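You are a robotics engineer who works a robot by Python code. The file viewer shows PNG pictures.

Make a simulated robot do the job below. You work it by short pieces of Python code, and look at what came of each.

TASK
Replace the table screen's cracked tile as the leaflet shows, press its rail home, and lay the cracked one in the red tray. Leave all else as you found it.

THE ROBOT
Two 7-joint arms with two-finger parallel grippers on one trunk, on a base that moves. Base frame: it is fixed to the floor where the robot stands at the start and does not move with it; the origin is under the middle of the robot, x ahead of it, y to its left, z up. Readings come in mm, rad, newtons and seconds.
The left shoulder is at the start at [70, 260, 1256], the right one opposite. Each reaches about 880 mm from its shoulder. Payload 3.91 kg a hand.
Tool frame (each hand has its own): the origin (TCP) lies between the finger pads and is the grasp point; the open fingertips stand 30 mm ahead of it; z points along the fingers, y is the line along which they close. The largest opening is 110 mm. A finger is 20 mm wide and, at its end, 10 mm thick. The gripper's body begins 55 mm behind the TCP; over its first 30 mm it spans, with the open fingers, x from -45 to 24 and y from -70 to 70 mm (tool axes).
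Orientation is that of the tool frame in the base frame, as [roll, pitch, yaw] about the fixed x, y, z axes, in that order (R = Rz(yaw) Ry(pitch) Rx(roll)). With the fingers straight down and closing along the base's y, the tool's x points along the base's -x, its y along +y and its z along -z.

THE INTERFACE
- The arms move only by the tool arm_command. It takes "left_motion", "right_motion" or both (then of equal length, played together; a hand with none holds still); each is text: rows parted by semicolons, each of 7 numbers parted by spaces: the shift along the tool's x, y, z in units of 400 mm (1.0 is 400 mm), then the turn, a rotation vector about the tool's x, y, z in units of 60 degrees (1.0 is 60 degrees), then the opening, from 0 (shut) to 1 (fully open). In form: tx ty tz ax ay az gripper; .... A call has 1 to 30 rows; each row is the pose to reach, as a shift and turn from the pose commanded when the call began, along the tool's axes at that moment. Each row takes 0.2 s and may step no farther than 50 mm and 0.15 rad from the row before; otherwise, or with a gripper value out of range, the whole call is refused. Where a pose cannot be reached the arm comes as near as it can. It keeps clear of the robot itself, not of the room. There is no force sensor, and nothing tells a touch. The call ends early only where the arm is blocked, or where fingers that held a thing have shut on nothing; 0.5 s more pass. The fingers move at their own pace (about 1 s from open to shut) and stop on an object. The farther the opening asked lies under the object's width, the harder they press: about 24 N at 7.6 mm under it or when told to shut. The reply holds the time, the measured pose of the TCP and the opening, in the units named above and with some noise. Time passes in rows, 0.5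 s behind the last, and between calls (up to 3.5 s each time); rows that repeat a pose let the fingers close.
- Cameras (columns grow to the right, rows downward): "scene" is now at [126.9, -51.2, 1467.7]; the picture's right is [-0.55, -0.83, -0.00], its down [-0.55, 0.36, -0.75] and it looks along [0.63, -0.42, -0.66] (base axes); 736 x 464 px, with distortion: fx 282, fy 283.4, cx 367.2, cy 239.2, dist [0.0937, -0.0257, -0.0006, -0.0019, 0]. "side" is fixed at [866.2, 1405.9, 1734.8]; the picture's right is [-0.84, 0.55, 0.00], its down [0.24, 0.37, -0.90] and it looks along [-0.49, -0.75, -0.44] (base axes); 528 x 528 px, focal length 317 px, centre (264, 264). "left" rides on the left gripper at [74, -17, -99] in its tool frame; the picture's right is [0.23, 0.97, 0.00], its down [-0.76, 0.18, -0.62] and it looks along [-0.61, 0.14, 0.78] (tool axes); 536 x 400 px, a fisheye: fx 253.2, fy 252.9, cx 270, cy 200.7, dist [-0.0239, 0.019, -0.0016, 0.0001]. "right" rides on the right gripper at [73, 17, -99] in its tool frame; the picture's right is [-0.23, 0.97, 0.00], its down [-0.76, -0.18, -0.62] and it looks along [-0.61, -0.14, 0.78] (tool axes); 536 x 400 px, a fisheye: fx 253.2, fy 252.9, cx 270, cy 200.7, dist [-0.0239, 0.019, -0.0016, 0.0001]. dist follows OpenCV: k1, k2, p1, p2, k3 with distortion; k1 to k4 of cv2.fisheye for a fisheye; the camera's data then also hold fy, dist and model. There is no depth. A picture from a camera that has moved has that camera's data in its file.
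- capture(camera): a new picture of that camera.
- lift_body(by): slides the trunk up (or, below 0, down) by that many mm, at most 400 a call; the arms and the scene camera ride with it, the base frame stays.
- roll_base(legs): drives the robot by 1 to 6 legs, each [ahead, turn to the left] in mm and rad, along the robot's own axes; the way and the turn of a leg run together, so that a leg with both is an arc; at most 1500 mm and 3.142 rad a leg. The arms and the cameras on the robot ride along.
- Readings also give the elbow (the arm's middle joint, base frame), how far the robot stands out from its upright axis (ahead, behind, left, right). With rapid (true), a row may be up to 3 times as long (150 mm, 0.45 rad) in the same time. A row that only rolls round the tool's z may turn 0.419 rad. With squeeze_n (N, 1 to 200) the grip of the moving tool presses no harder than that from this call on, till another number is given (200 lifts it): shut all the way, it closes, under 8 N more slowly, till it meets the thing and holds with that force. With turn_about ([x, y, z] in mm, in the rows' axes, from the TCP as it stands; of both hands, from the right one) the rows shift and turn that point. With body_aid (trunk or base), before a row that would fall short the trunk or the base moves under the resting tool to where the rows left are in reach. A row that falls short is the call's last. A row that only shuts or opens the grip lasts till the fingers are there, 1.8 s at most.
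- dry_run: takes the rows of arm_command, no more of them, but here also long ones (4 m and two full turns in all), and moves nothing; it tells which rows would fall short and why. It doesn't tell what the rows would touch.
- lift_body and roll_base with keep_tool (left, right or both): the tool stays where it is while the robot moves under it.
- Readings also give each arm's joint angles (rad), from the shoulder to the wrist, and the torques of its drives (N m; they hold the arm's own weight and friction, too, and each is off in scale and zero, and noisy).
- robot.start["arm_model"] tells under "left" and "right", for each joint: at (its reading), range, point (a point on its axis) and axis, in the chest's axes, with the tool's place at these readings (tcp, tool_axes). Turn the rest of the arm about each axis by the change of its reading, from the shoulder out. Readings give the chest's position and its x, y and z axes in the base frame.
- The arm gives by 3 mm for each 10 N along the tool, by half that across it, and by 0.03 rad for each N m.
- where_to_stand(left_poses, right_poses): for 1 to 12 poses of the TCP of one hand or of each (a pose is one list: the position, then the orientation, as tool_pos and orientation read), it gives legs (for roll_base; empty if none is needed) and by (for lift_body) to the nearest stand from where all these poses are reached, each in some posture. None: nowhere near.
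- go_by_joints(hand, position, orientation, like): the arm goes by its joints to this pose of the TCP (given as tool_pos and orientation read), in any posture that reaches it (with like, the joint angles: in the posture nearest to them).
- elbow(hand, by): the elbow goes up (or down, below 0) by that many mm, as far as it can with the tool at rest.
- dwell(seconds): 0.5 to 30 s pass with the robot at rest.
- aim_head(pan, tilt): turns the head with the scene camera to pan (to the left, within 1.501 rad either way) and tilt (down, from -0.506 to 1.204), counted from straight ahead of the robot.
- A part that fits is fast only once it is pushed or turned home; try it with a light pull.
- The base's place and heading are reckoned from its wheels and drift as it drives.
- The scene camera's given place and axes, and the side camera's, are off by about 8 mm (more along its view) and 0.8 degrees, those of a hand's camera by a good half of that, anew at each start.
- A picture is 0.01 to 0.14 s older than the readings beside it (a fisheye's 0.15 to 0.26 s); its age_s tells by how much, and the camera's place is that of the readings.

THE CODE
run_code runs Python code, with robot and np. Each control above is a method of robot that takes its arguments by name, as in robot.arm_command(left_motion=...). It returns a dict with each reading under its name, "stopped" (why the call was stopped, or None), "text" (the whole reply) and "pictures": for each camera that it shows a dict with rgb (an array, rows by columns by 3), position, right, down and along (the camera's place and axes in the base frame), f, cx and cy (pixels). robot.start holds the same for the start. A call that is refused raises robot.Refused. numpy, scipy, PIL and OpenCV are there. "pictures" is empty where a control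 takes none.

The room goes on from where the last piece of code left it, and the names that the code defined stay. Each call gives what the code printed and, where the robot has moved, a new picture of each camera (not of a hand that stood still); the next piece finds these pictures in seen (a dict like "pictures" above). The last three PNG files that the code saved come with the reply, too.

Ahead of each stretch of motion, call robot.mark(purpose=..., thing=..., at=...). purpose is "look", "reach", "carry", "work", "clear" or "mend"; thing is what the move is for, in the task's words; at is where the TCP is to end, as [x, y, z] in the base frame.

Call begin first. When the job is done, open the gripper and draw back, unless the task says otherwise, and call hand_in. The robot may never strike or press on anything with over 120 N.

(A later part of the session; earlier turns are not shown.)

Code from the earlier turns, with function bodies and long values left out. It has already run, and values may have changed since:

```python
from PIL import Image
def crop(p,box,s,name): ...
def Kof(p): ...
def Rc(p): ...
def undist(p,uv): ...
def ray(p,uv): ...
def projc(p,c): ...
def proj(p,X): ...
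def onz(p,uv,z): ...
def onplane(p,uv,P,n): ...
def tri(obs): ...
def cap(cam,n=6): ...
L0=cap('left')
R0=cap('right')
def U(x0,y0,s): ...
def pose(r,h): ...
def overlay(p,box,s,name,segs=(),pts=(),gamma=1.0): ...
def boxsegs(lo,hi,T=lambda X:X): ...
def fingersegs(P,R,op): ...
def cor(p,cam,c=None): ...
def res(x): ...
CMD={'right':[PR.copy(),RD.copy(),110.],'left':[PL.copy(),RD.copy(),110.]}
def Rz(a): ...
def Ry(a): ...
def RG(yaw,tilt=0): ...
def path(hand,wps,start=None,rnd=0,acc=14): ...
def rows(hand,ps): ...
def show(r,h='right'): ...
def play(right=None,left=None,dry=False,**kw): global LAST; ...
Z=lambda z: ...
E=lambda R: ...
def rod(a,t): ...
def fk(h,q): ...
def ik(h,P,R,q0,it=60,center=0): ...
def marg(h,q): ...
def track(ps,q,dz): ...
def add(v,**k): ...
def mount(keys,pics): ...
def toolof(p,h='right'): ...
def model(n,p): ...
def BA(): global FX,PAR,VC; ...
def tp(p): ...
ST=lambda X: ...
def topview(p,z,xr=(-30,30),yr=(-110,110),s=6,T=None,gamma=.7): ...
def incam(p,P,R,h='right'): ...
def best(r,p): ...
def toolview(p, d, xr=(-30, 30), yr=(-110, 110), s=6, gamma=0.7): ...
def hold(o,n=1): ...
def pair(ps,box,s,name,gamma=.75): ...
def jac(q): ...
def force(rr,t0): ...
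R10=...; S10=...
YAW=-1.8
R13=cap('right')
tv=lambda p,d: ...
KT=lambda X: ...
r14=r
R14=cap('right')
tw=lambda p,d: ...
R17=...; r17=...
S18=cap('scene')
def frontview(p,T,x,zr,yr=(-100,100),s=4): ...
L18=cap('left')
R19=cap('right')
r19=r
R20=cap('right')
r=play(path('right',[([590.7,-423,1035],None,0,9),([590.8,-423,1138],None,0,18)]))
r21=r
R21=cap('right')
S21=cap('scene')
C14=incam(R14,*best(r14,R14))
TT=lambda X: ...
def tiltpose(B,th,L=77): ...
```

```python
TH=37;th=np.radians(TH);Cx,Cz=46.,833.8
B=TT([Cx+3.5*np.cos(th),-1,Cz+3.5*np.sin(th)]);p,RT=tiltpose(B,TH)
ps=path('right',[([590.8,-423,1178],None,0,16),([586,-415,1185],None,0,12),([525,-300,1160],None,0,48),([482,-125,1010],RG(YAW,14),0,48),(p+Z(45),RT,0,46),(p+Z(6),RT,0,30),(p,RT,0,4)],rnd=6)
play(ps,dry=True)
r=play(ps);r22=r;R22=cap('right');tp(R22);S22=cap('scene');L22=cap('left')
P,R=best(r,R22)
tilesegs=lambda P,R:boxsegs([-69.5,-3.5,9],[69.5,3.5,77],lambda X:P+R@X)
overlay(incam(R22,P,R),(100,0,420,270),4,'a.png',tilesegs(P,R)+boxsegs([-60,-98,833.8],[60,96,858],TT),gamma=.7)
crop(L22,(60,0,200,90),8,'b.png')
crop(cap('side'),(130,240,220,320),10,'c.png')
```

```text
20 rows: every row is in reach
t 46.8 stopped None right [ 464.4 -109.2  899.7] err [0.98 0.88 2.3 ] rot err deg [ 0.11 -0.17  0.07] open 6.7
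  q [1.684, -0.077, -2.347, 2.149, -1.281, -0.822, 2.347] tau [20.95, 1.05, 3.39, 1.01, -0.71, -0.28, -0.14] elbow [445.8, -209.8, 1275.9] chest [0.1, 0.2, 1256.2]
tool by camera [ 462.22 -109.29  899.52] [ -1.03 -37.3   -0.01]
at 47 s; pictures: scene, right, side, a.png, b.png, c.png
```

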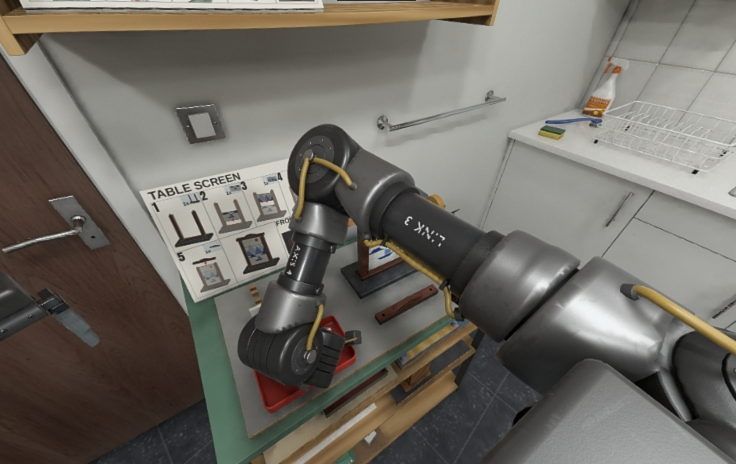

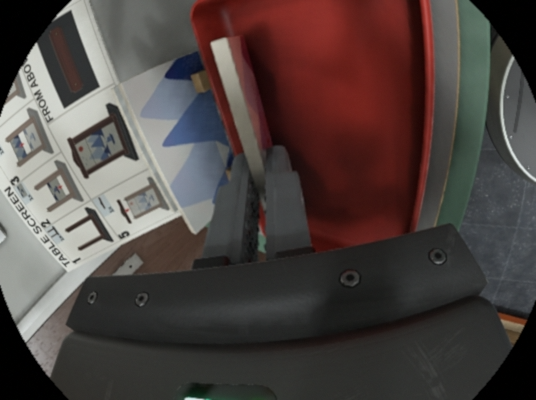

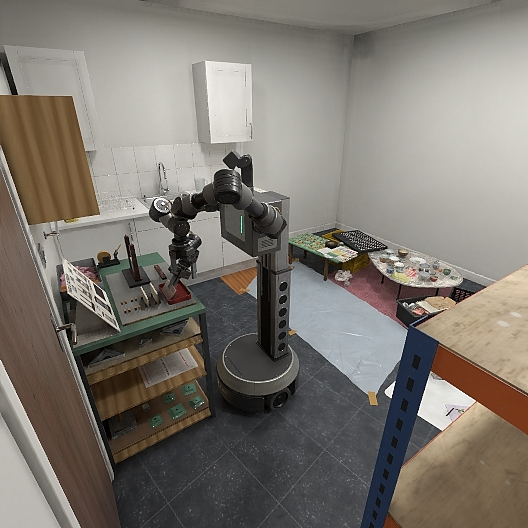

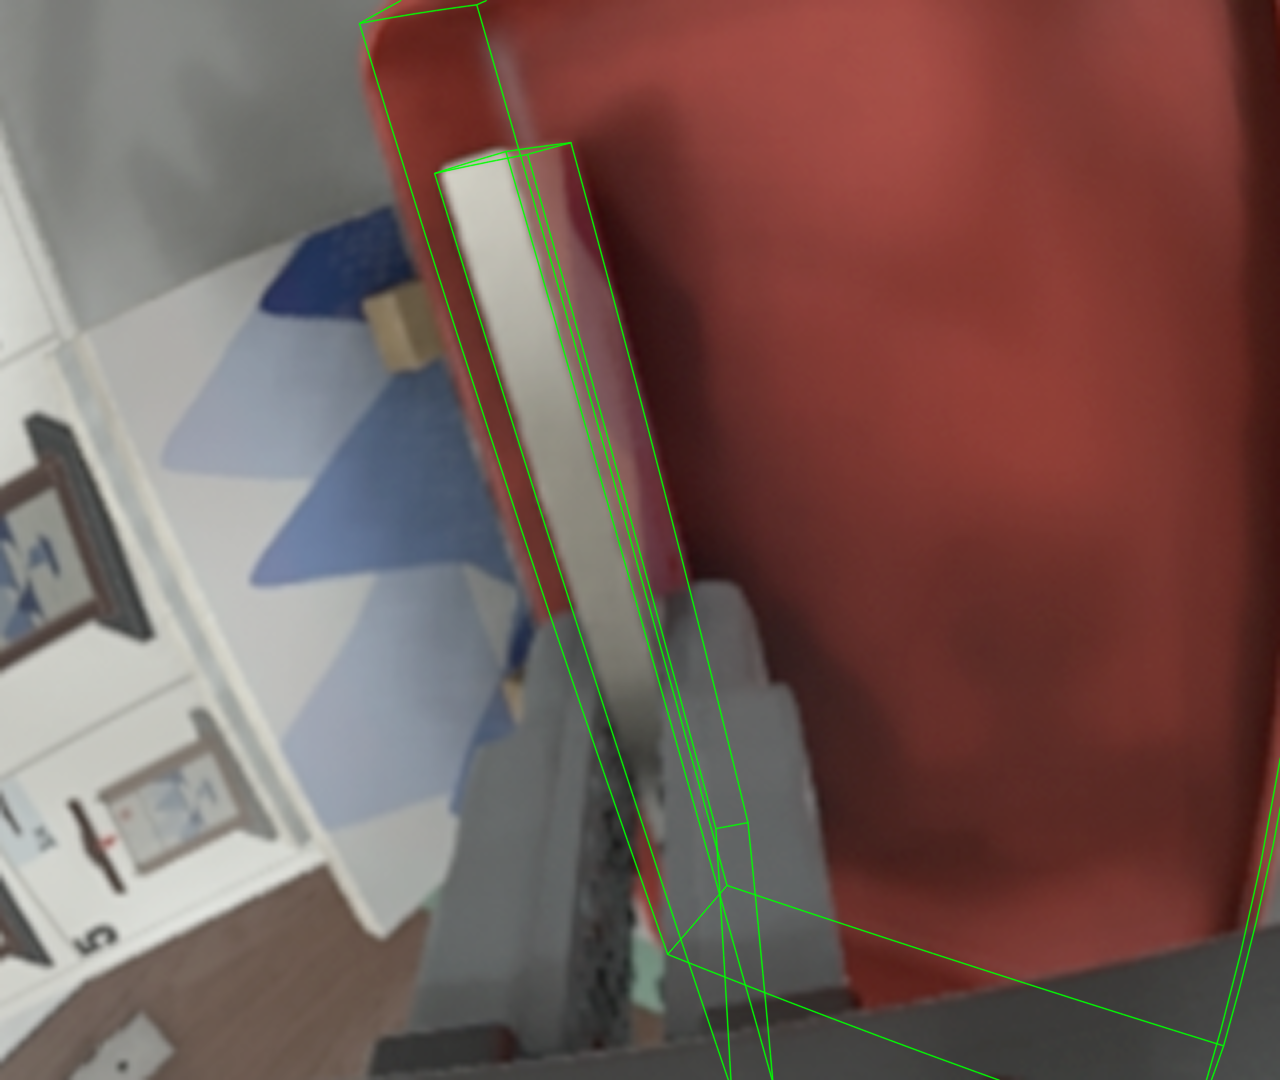

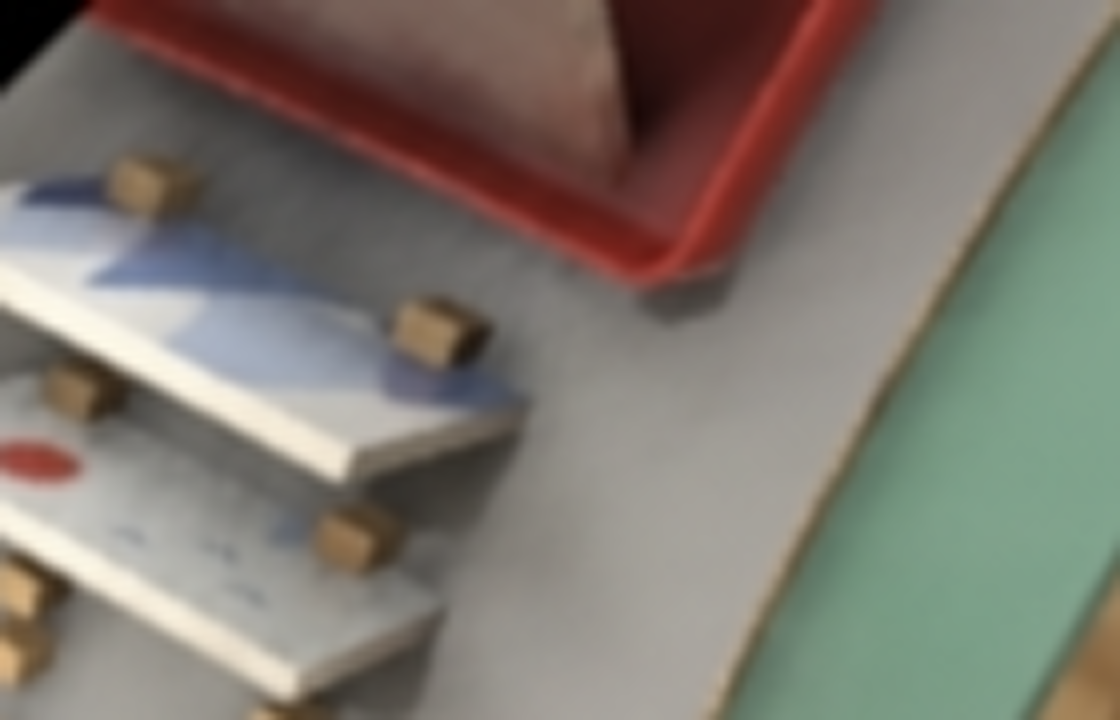

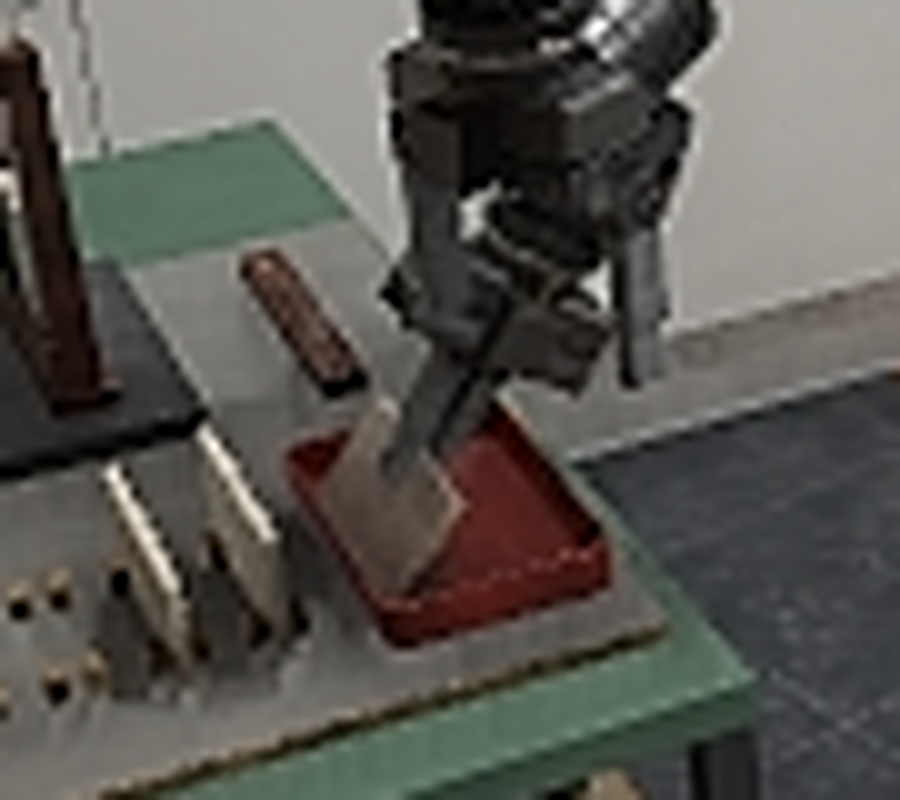

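```python
Cz=834.7;zd=np.array([np.sin(th),0,-np.cos(th)]);m=np.array([np.cos(th),0,np.sin(th)]);OP=21
def laypose(phi,a):
    f=np.radians(phi);T=np.array([Cx-68*np.sin(f),-1,Cz+68*np.cos(f)]);F=T+a*zd
    return TT(F-30*zd+OP/2*m),F
wp=[]
for phi,a in((48,17),(56,14),(64,11),(72,8),(80,4)):
    q,F=laypose(phi,a);wp.append((q,RT,OP,7));print(q,F)
wp.append((q+Rz(YAW)@[-8,0,1.0],RT,OP,3))
robot.mark(purpose='carry',thing='cracked tile',at=wp[-1][0].tolist())
ps=hold(OP,2)+path('right',wp,start=[CMD['right'][0],RT,OP]);play(ps,dry=True)
r=play(ps);r23=r;R23=cap('right');tp(R23);L23=cap('left')
overlay(R23,(150,0,470,290),4,'a.png',gamma=.6)
crop(L23,(60,0,200,90),8,'b.png')
crop(cap('side'),(130,240,220,320),10,'c.png')
```

```text
[ 457.   -109.87  896.9 ] [  5.7   -1.   866.62]
[ 449.36 -109.63  891.82] [ -1.95  -1.   861.54]
[ 442.81 -109.43  886.  ] [ -8.5   -1.   855.72]
[ 437.45 -109.26  879.6 ] [-13.86  -1.   849.32]
[ 432.75 -109.11  873.59] [-18.56  -1.   843.31]
11 rows: every row is in reach
t 49.7 stopped None right [ 423.3 -109.1  875.9] err [-1.46 -0.24  1.31] rot err deg [ 0.11 -0.16  0.18] open 21.3
  q [1.609, -0.222, -2.443, 2.208, -1.415, -0.871, 2.662] tau [19.91, -0.52, 3.16, 1.92, -1.14, -0.15, 0.0] elbow [436.8, -157.0, 1244.2] chest [-0.1, -0.7, 1256.4]
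tool by camera [ 422.23 -109.    874.81] [ -1.07 -37.27   0.04]
at 50 s; pictures: scene, right, side, a.png, b.png, c.png
```

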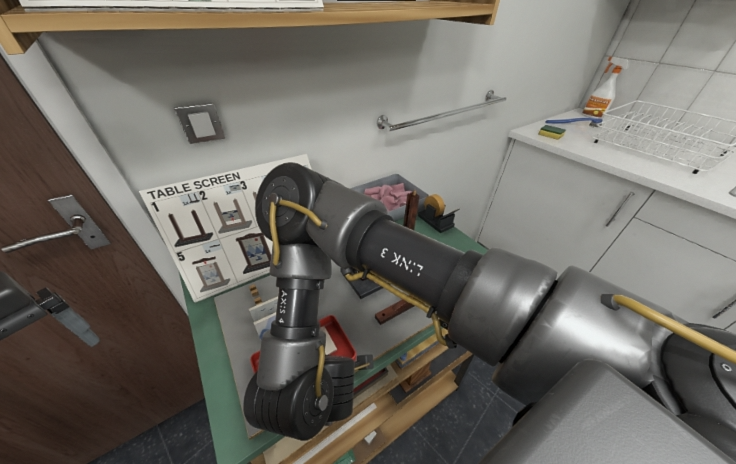

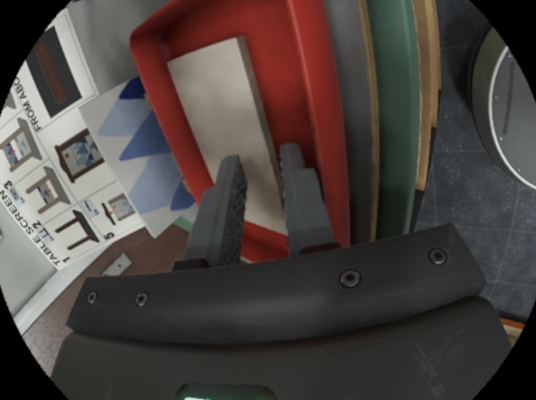

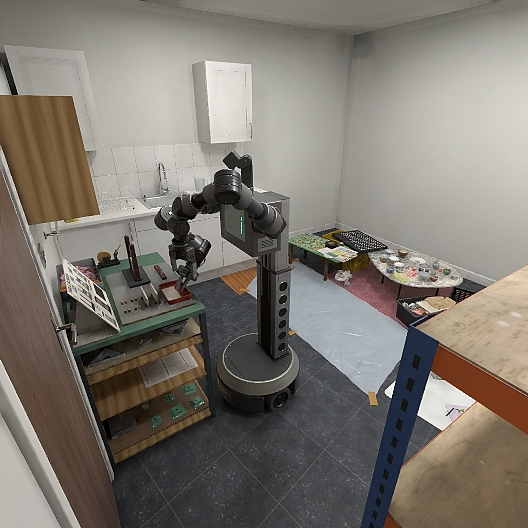

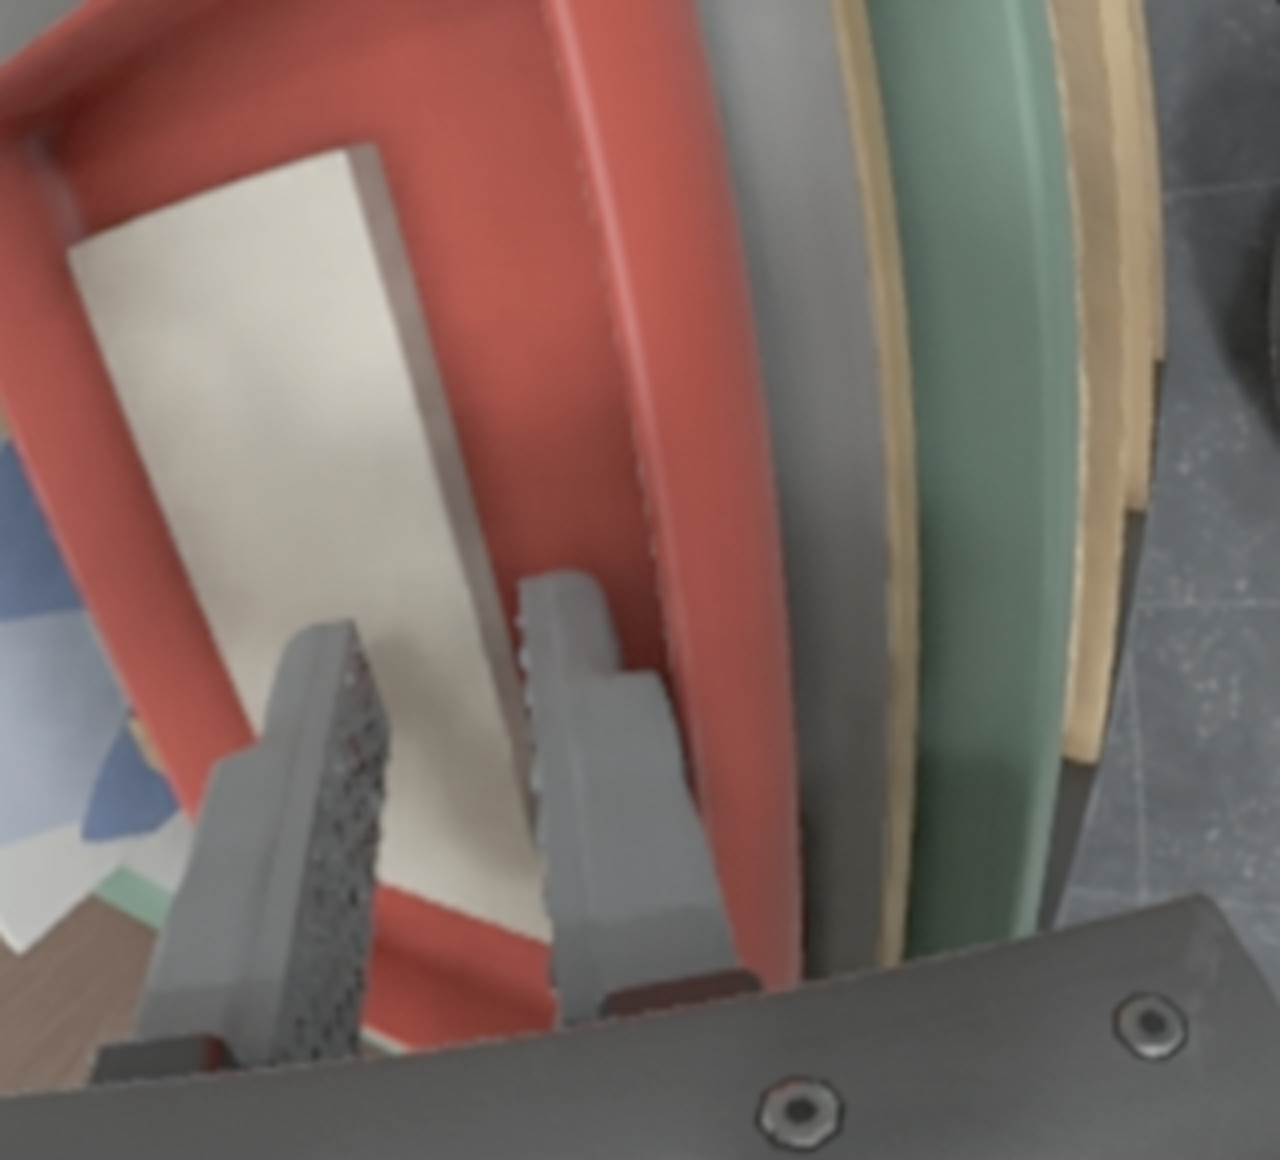

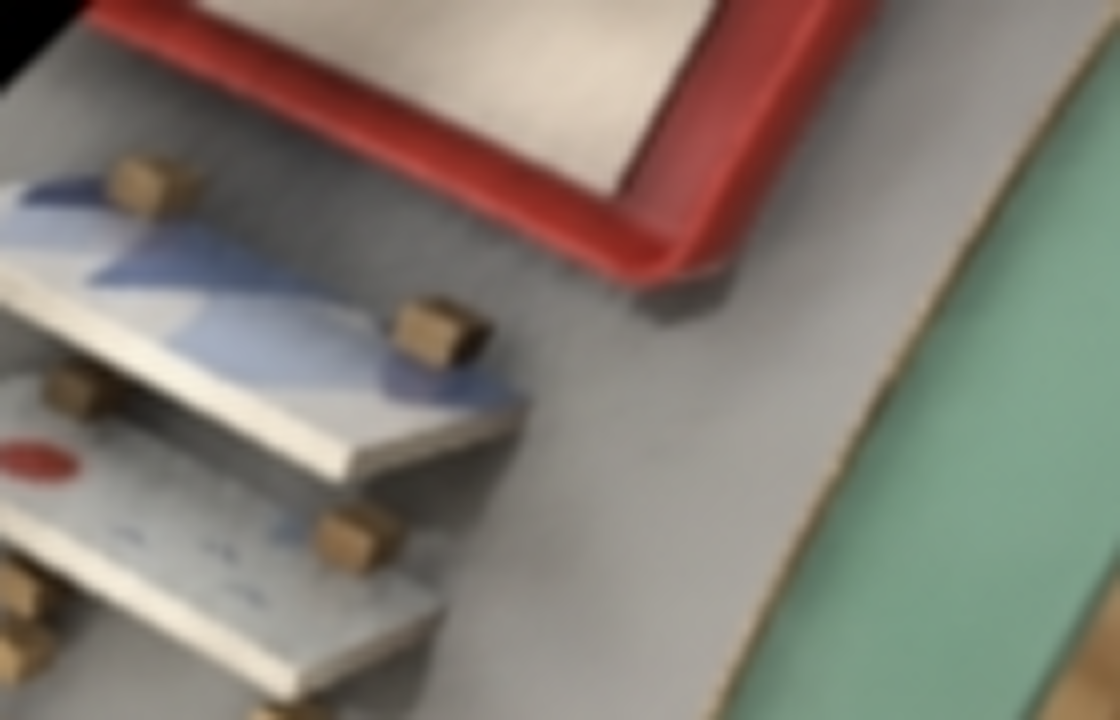

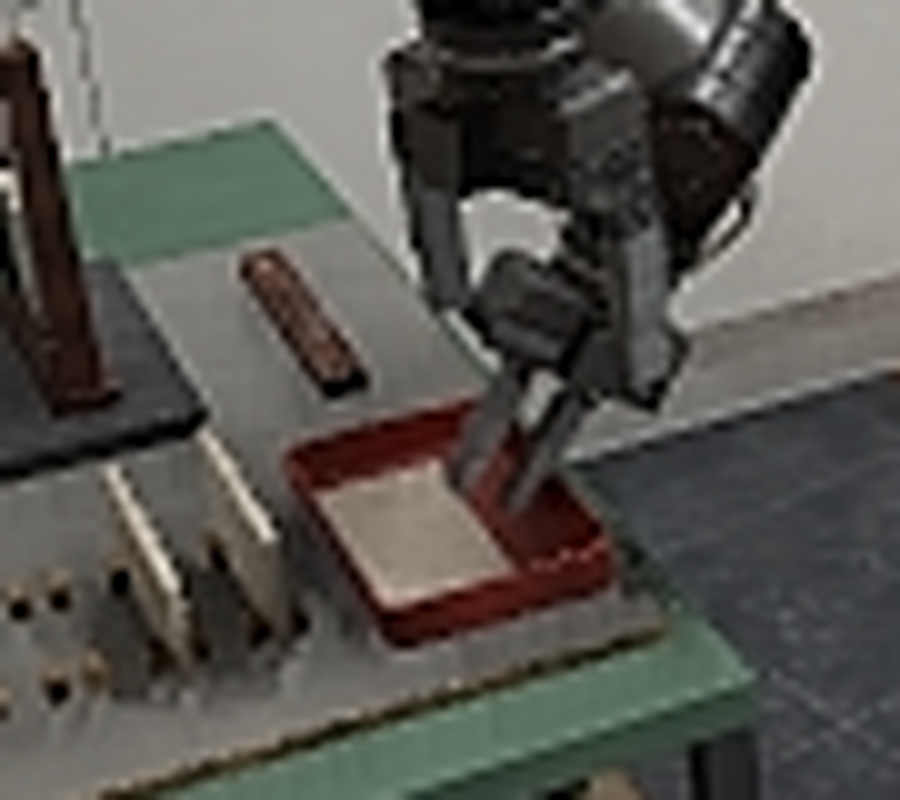

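```python
S1P=np.array([565.6,-112.0,0])
robot.mark(purpose='reach',thing='new tile',at=(S1P+Z(908)).tolist())
p=CMD['right'][0]
ps=path('right',[(p+[3,0,30],None,21,20),([500,-111,960],RG(YAW,14),21,45),(S1P+Z(962),RG(YAW+.1),21,40),(S1P+Z(908),None,21,14)],rnd=7)
play(ps,dry=True)
r=play(ps);r24=r;R24=cap('right');tp(R24)
Image.fromarray(np.vstack([tv(R21,9),tv(R24,9)])).save('a.png')
```

```text
13 rows: every row is in reach
t 52.7 stopped None right [ 566.7 -111.4  907.2] err [ 1.1  0.6 -0.8] rot err deg [-0.11  0.09  0.03] open 21.3
  q [1.717, 0.124, -2.196, 1.438, -0.986, 0.22, 1.363] tau [25.74, -0.1, 5.89, -1.0, 0.1, -0.09, 0.06] elbow [445.4, -280.0, 1293.0] chest [0.4, 0.9, 1255.1]
tool by camera [ 565.4  -111.53  909.24] [-0.01 -0.1   0.08]
at 53 s; pictures: scene, right, side, a.png
```

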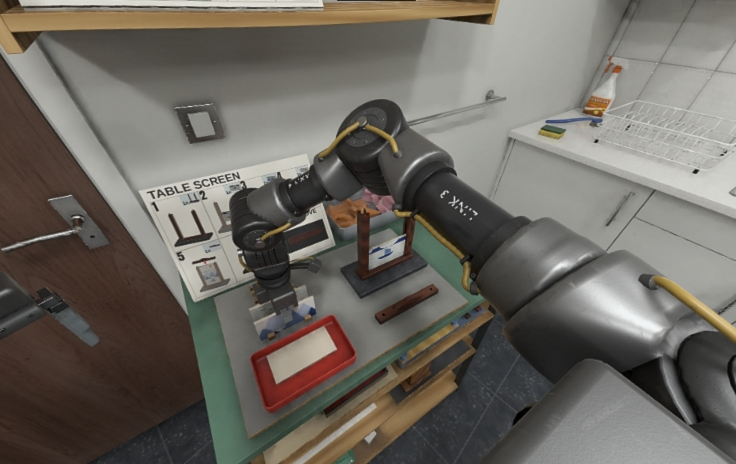

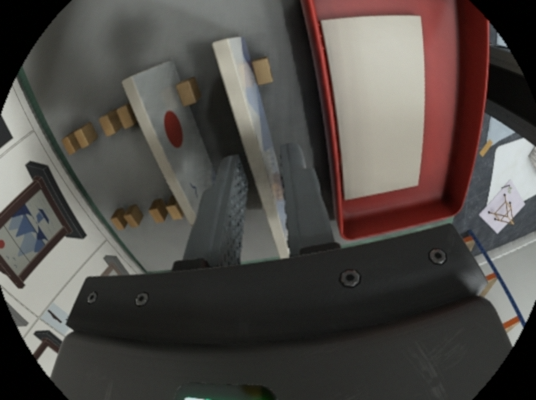

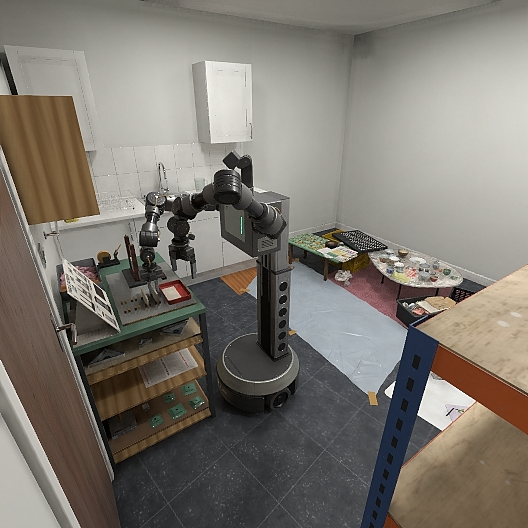

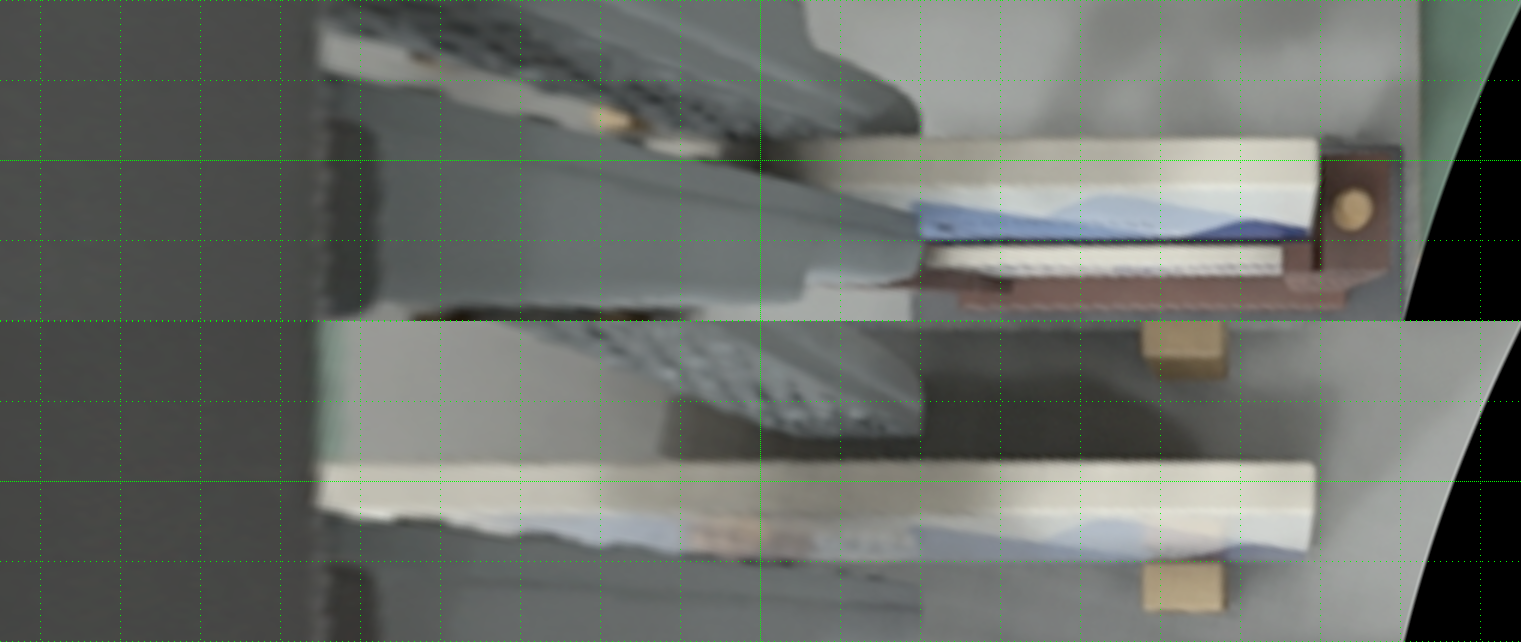

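```python
r=play(hold(0,3));r25=r;R25=cap('right')
robot.mark(purpose='carry',thing='new tile',at=[591,-423,1019])
r=play(path('right',[(S1P+Z(930),None,0,9)]));r26=r;R26=cap('right')
Image.fromarray(np.vstack([tv(R21,9),tv(R25,9),tv(R26,9)])).save('a.png')
```

```text
t 53.9 stopped None right [ 566.3 -111.7  909.7] err [0.7 0.3 1.7] rot err deg [-0.11  0.09  0.03] open 6.5
  q [1.719, 0.124, -2.194, 1.438, -0.988, 0.222, 1.363] tau [26.39, 0.4, 5.95, -1.19, 0.1, -0.01, 0.02] elbow [445.4, -280.0, 1293.0] chest [0.3, 0.7, 1255.1]
t 54.9 stopped None right [ 566.1 -111.7  931.3] err [0.5 0.3 1.3] rot err deg [-0.11  0.09  0.03] open 6.5
  q [1.758, 0.134, -2.171, 1.468, -1.016, 0.241, 1.375] tau [26.27, -0.05, 6.26, -2.0, -0.11, 0.01, -0.07] elbow [447.3, -286.3, 1305.5] chest [0.3, 0.8, 1255.1]
at 55 s; pictures: scene, right, side, a.png
```

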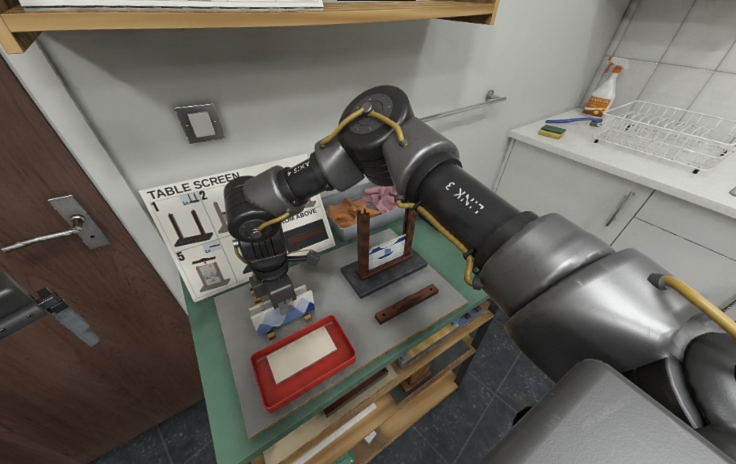

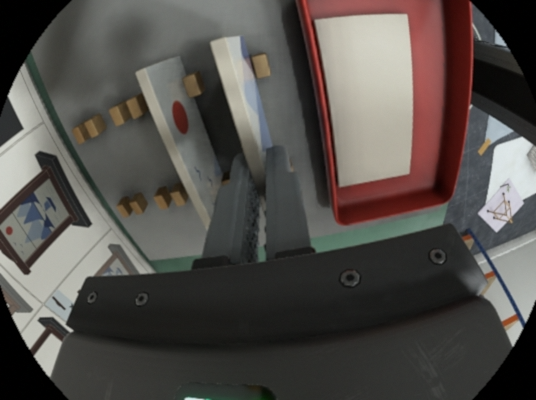

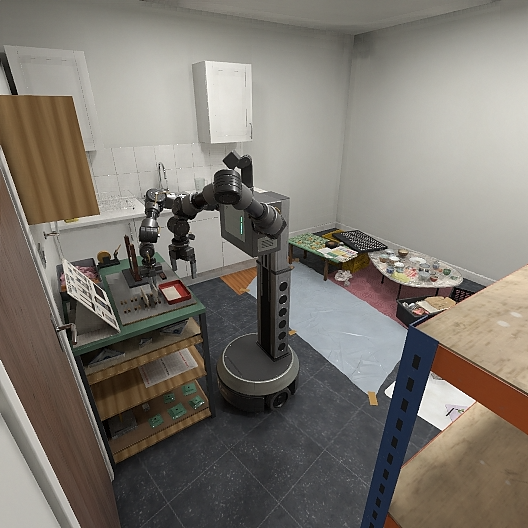

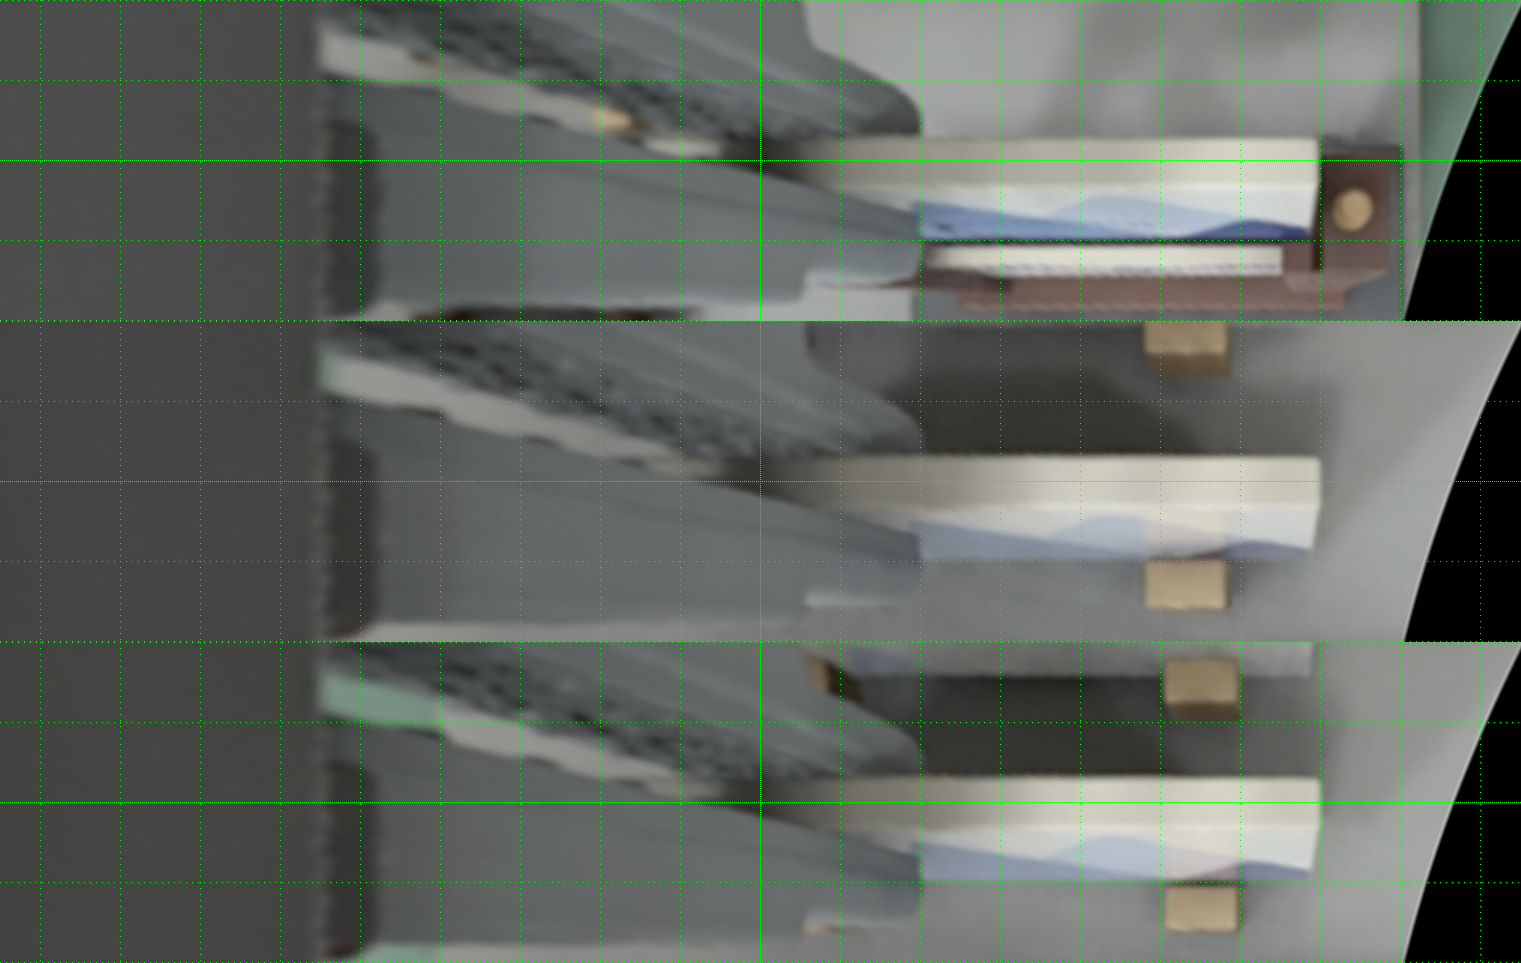

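```python
ps=path('right',[(S1P+Z(985),None,0,35),([580,-220,1178],RG(YAW),0,48),([590.8,-410,1187],None,0,45),([590.8,-423.2,1182],None,0,12),([590.8,-423.2,1152],None,0,9)],rnd=6)
play(ps,dry=True)
r=play(ps);r27=r;R27=cap('right');tp(R27);S27=cap('scene')
te=lambda p,d:toolview(p,d,xr=(-22,20),yr=(-95,-15),s=9,gamma=.55)
Image.fromarray(np.vstack([np.hstack([te(R21,1139-1069.6),te(R27,1152.5-1069.6)]),np.hstack([te(R13,1132.4-1069.6),te(R10,1115.8-1069.6)]),np.hstack([te(R21,78),te(R27,77.5)])])).save('a.png')
Image.fromarray(np.vstack([toolview(p,z-858,xr=(-70,10),yr=(-130,130),s=5,gamma=.6) for p,z in((R21,1139),(R27,1152.5))])).save('b.png')
pair([S21,S27],(350,160,430,240),9,'c.png')
```

```text
18 rows: every row is in reach
t 58.9 stopped None right [ 590.1 -422.8 1150.8] err [-0.7  0.4 -1.2] rot err deg [-0.11  0.09  0.13] open 6.5
  q [2.25, 0.562, -2.487, 1.314, -1.227, 0.667, 0.635] tau [24.78, -5.82, 5.13, -3.79, -0.01, -0.01, -0.04] elbow [341.1, -443.6, 1444.3] chest [1.6, -0.2, 1256.0]
tool by camera [ 590.21 -422.37 1152.09] [-0.03 -0.03  0.05]
at 59 s; pictures: scene, right, side, a.png, b.png, c.png
```

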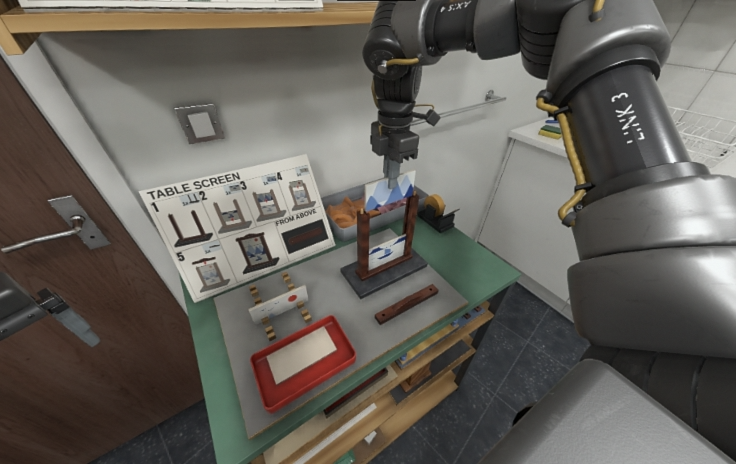

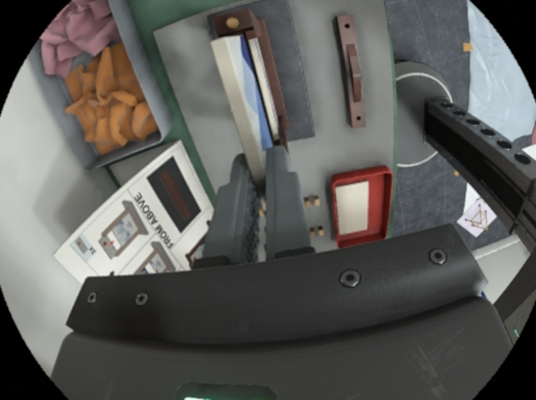

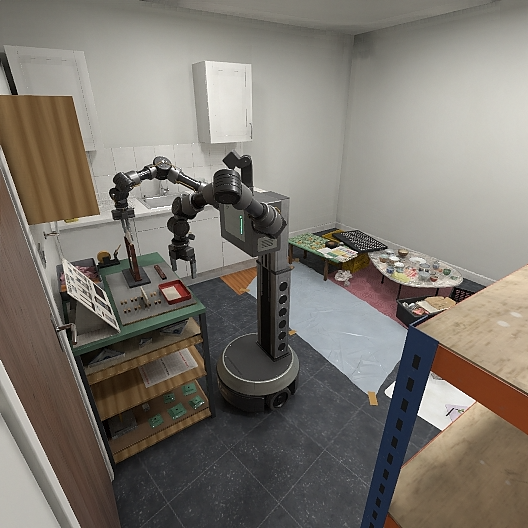

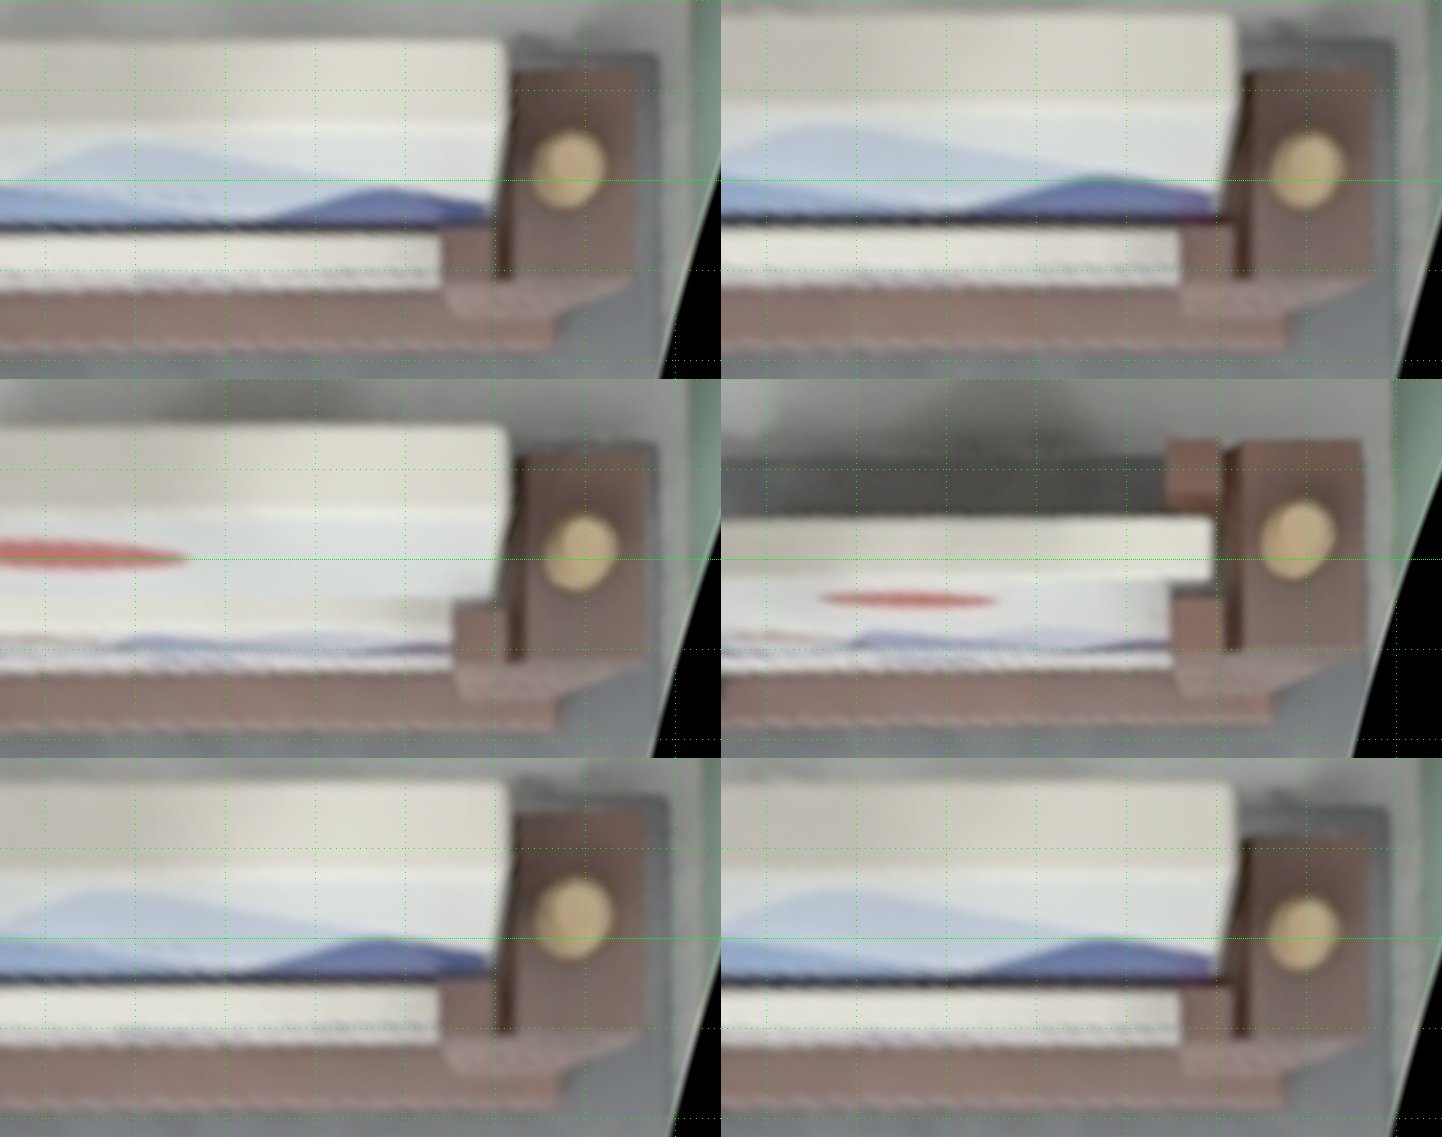

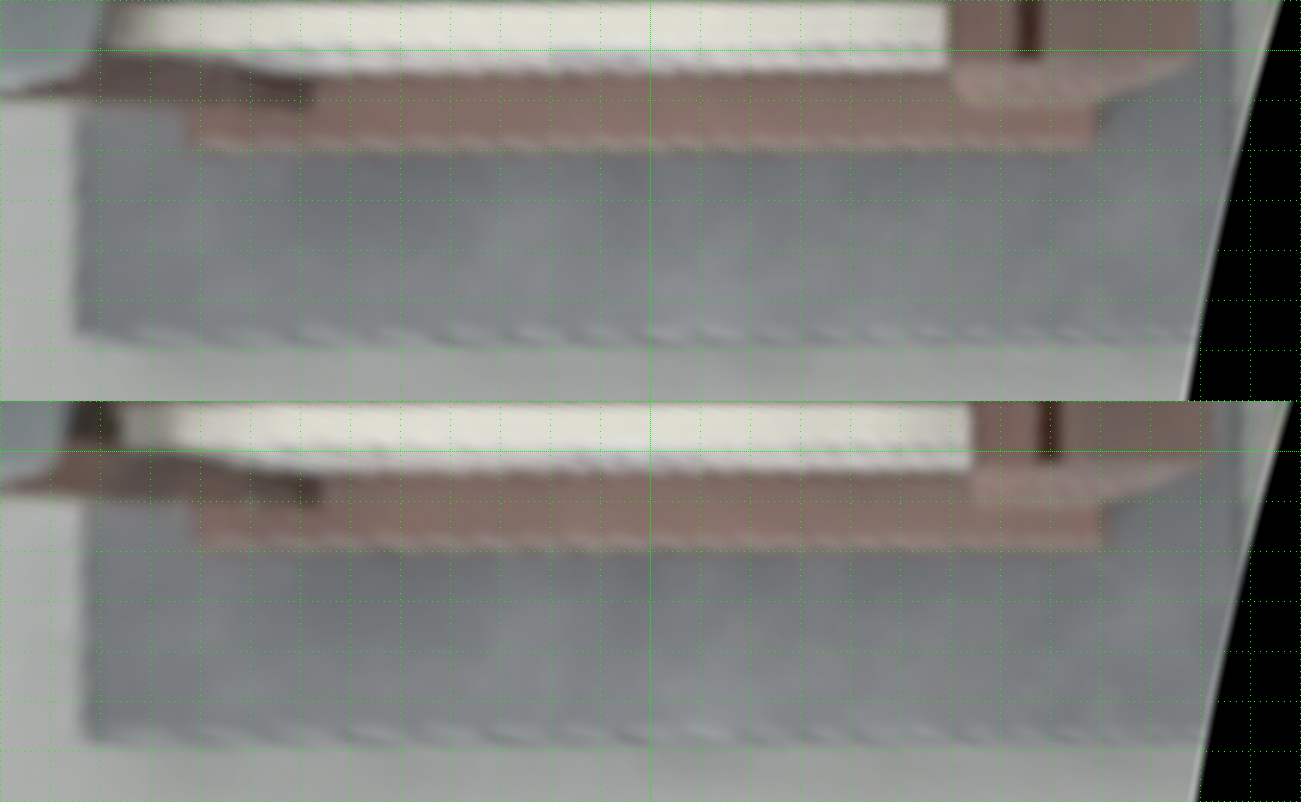

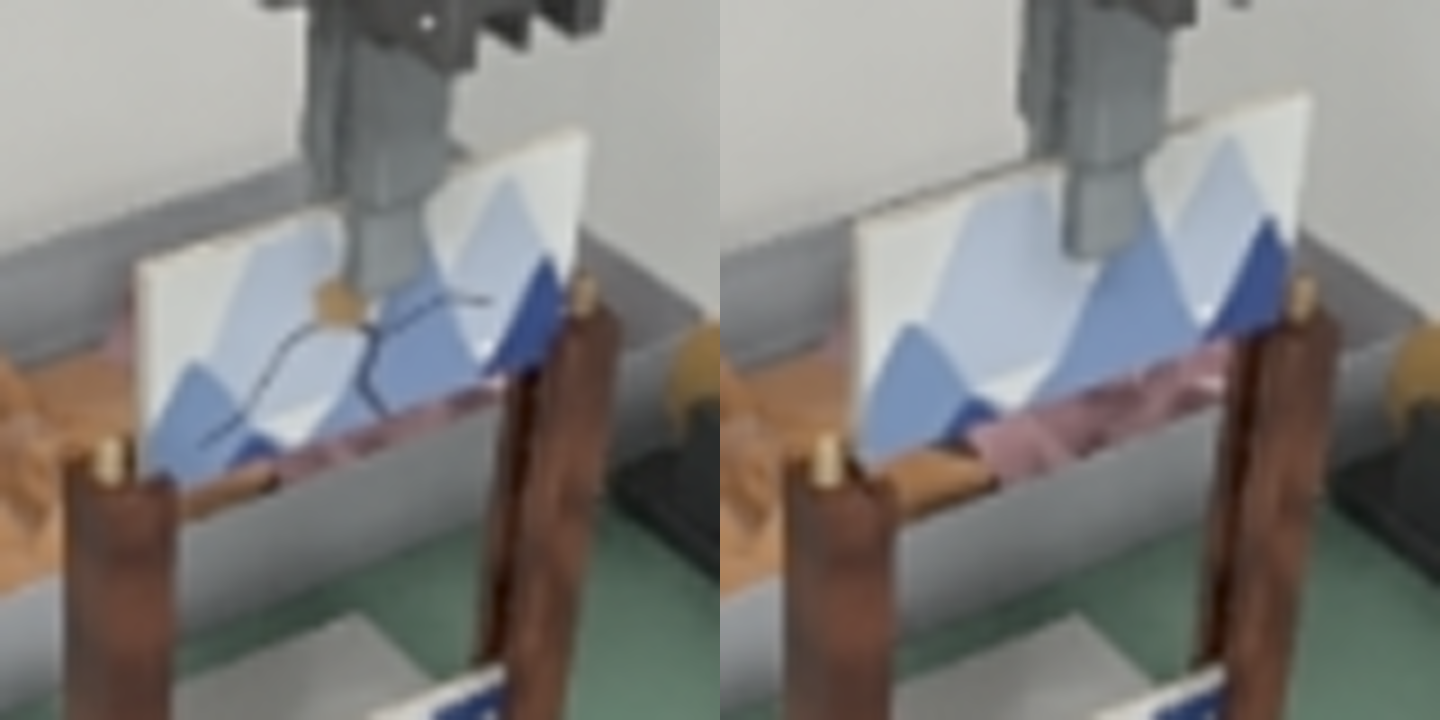

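```python
r=play(path('right',[([590.9,-423.8,1147],RG(YAW-.03),0,4),([591.0,-423.8,1135],None,0,4)]));r28=r;R28=cap('right');tp(R28);S28=cap('scene')
force(r,np.array(r27['right_joint torques']))
Image.fromarray(np.vstack([np.hstack([te(R21,1139-1069.6),te(R28,1135.3-1069.6)]),np.hstack([te(R27,9),te(R28,9)])])).save('a.png')
pair([S21,S28],(350,160,430,240),9,'c.png')
```

```text
t 60.4 stopped None right [ 592.2 -422.8 1135. ] err [1.2 1.  0. ] rot err deg [0.   0.09 0.16] open 6.5
  q [2.222, 0.581, -2.477, 1.328, -1.206, 0.635, 0.646] tau [23.75, -5.01, 5.16, -3.6, -0.28, -0.41, 0.03] elbow [344.6, -452.9, 1436.0] chest [-0.1, 0.8, 1254.6]
tool by camera [ 589.88 -424.38 1135.55] [ 0.07 -0.11  0.1 ]
force by hand [ 0.13 -1.67 -1.46]
at 60 s; pictures: scene, right, side, a.png, c.png
```

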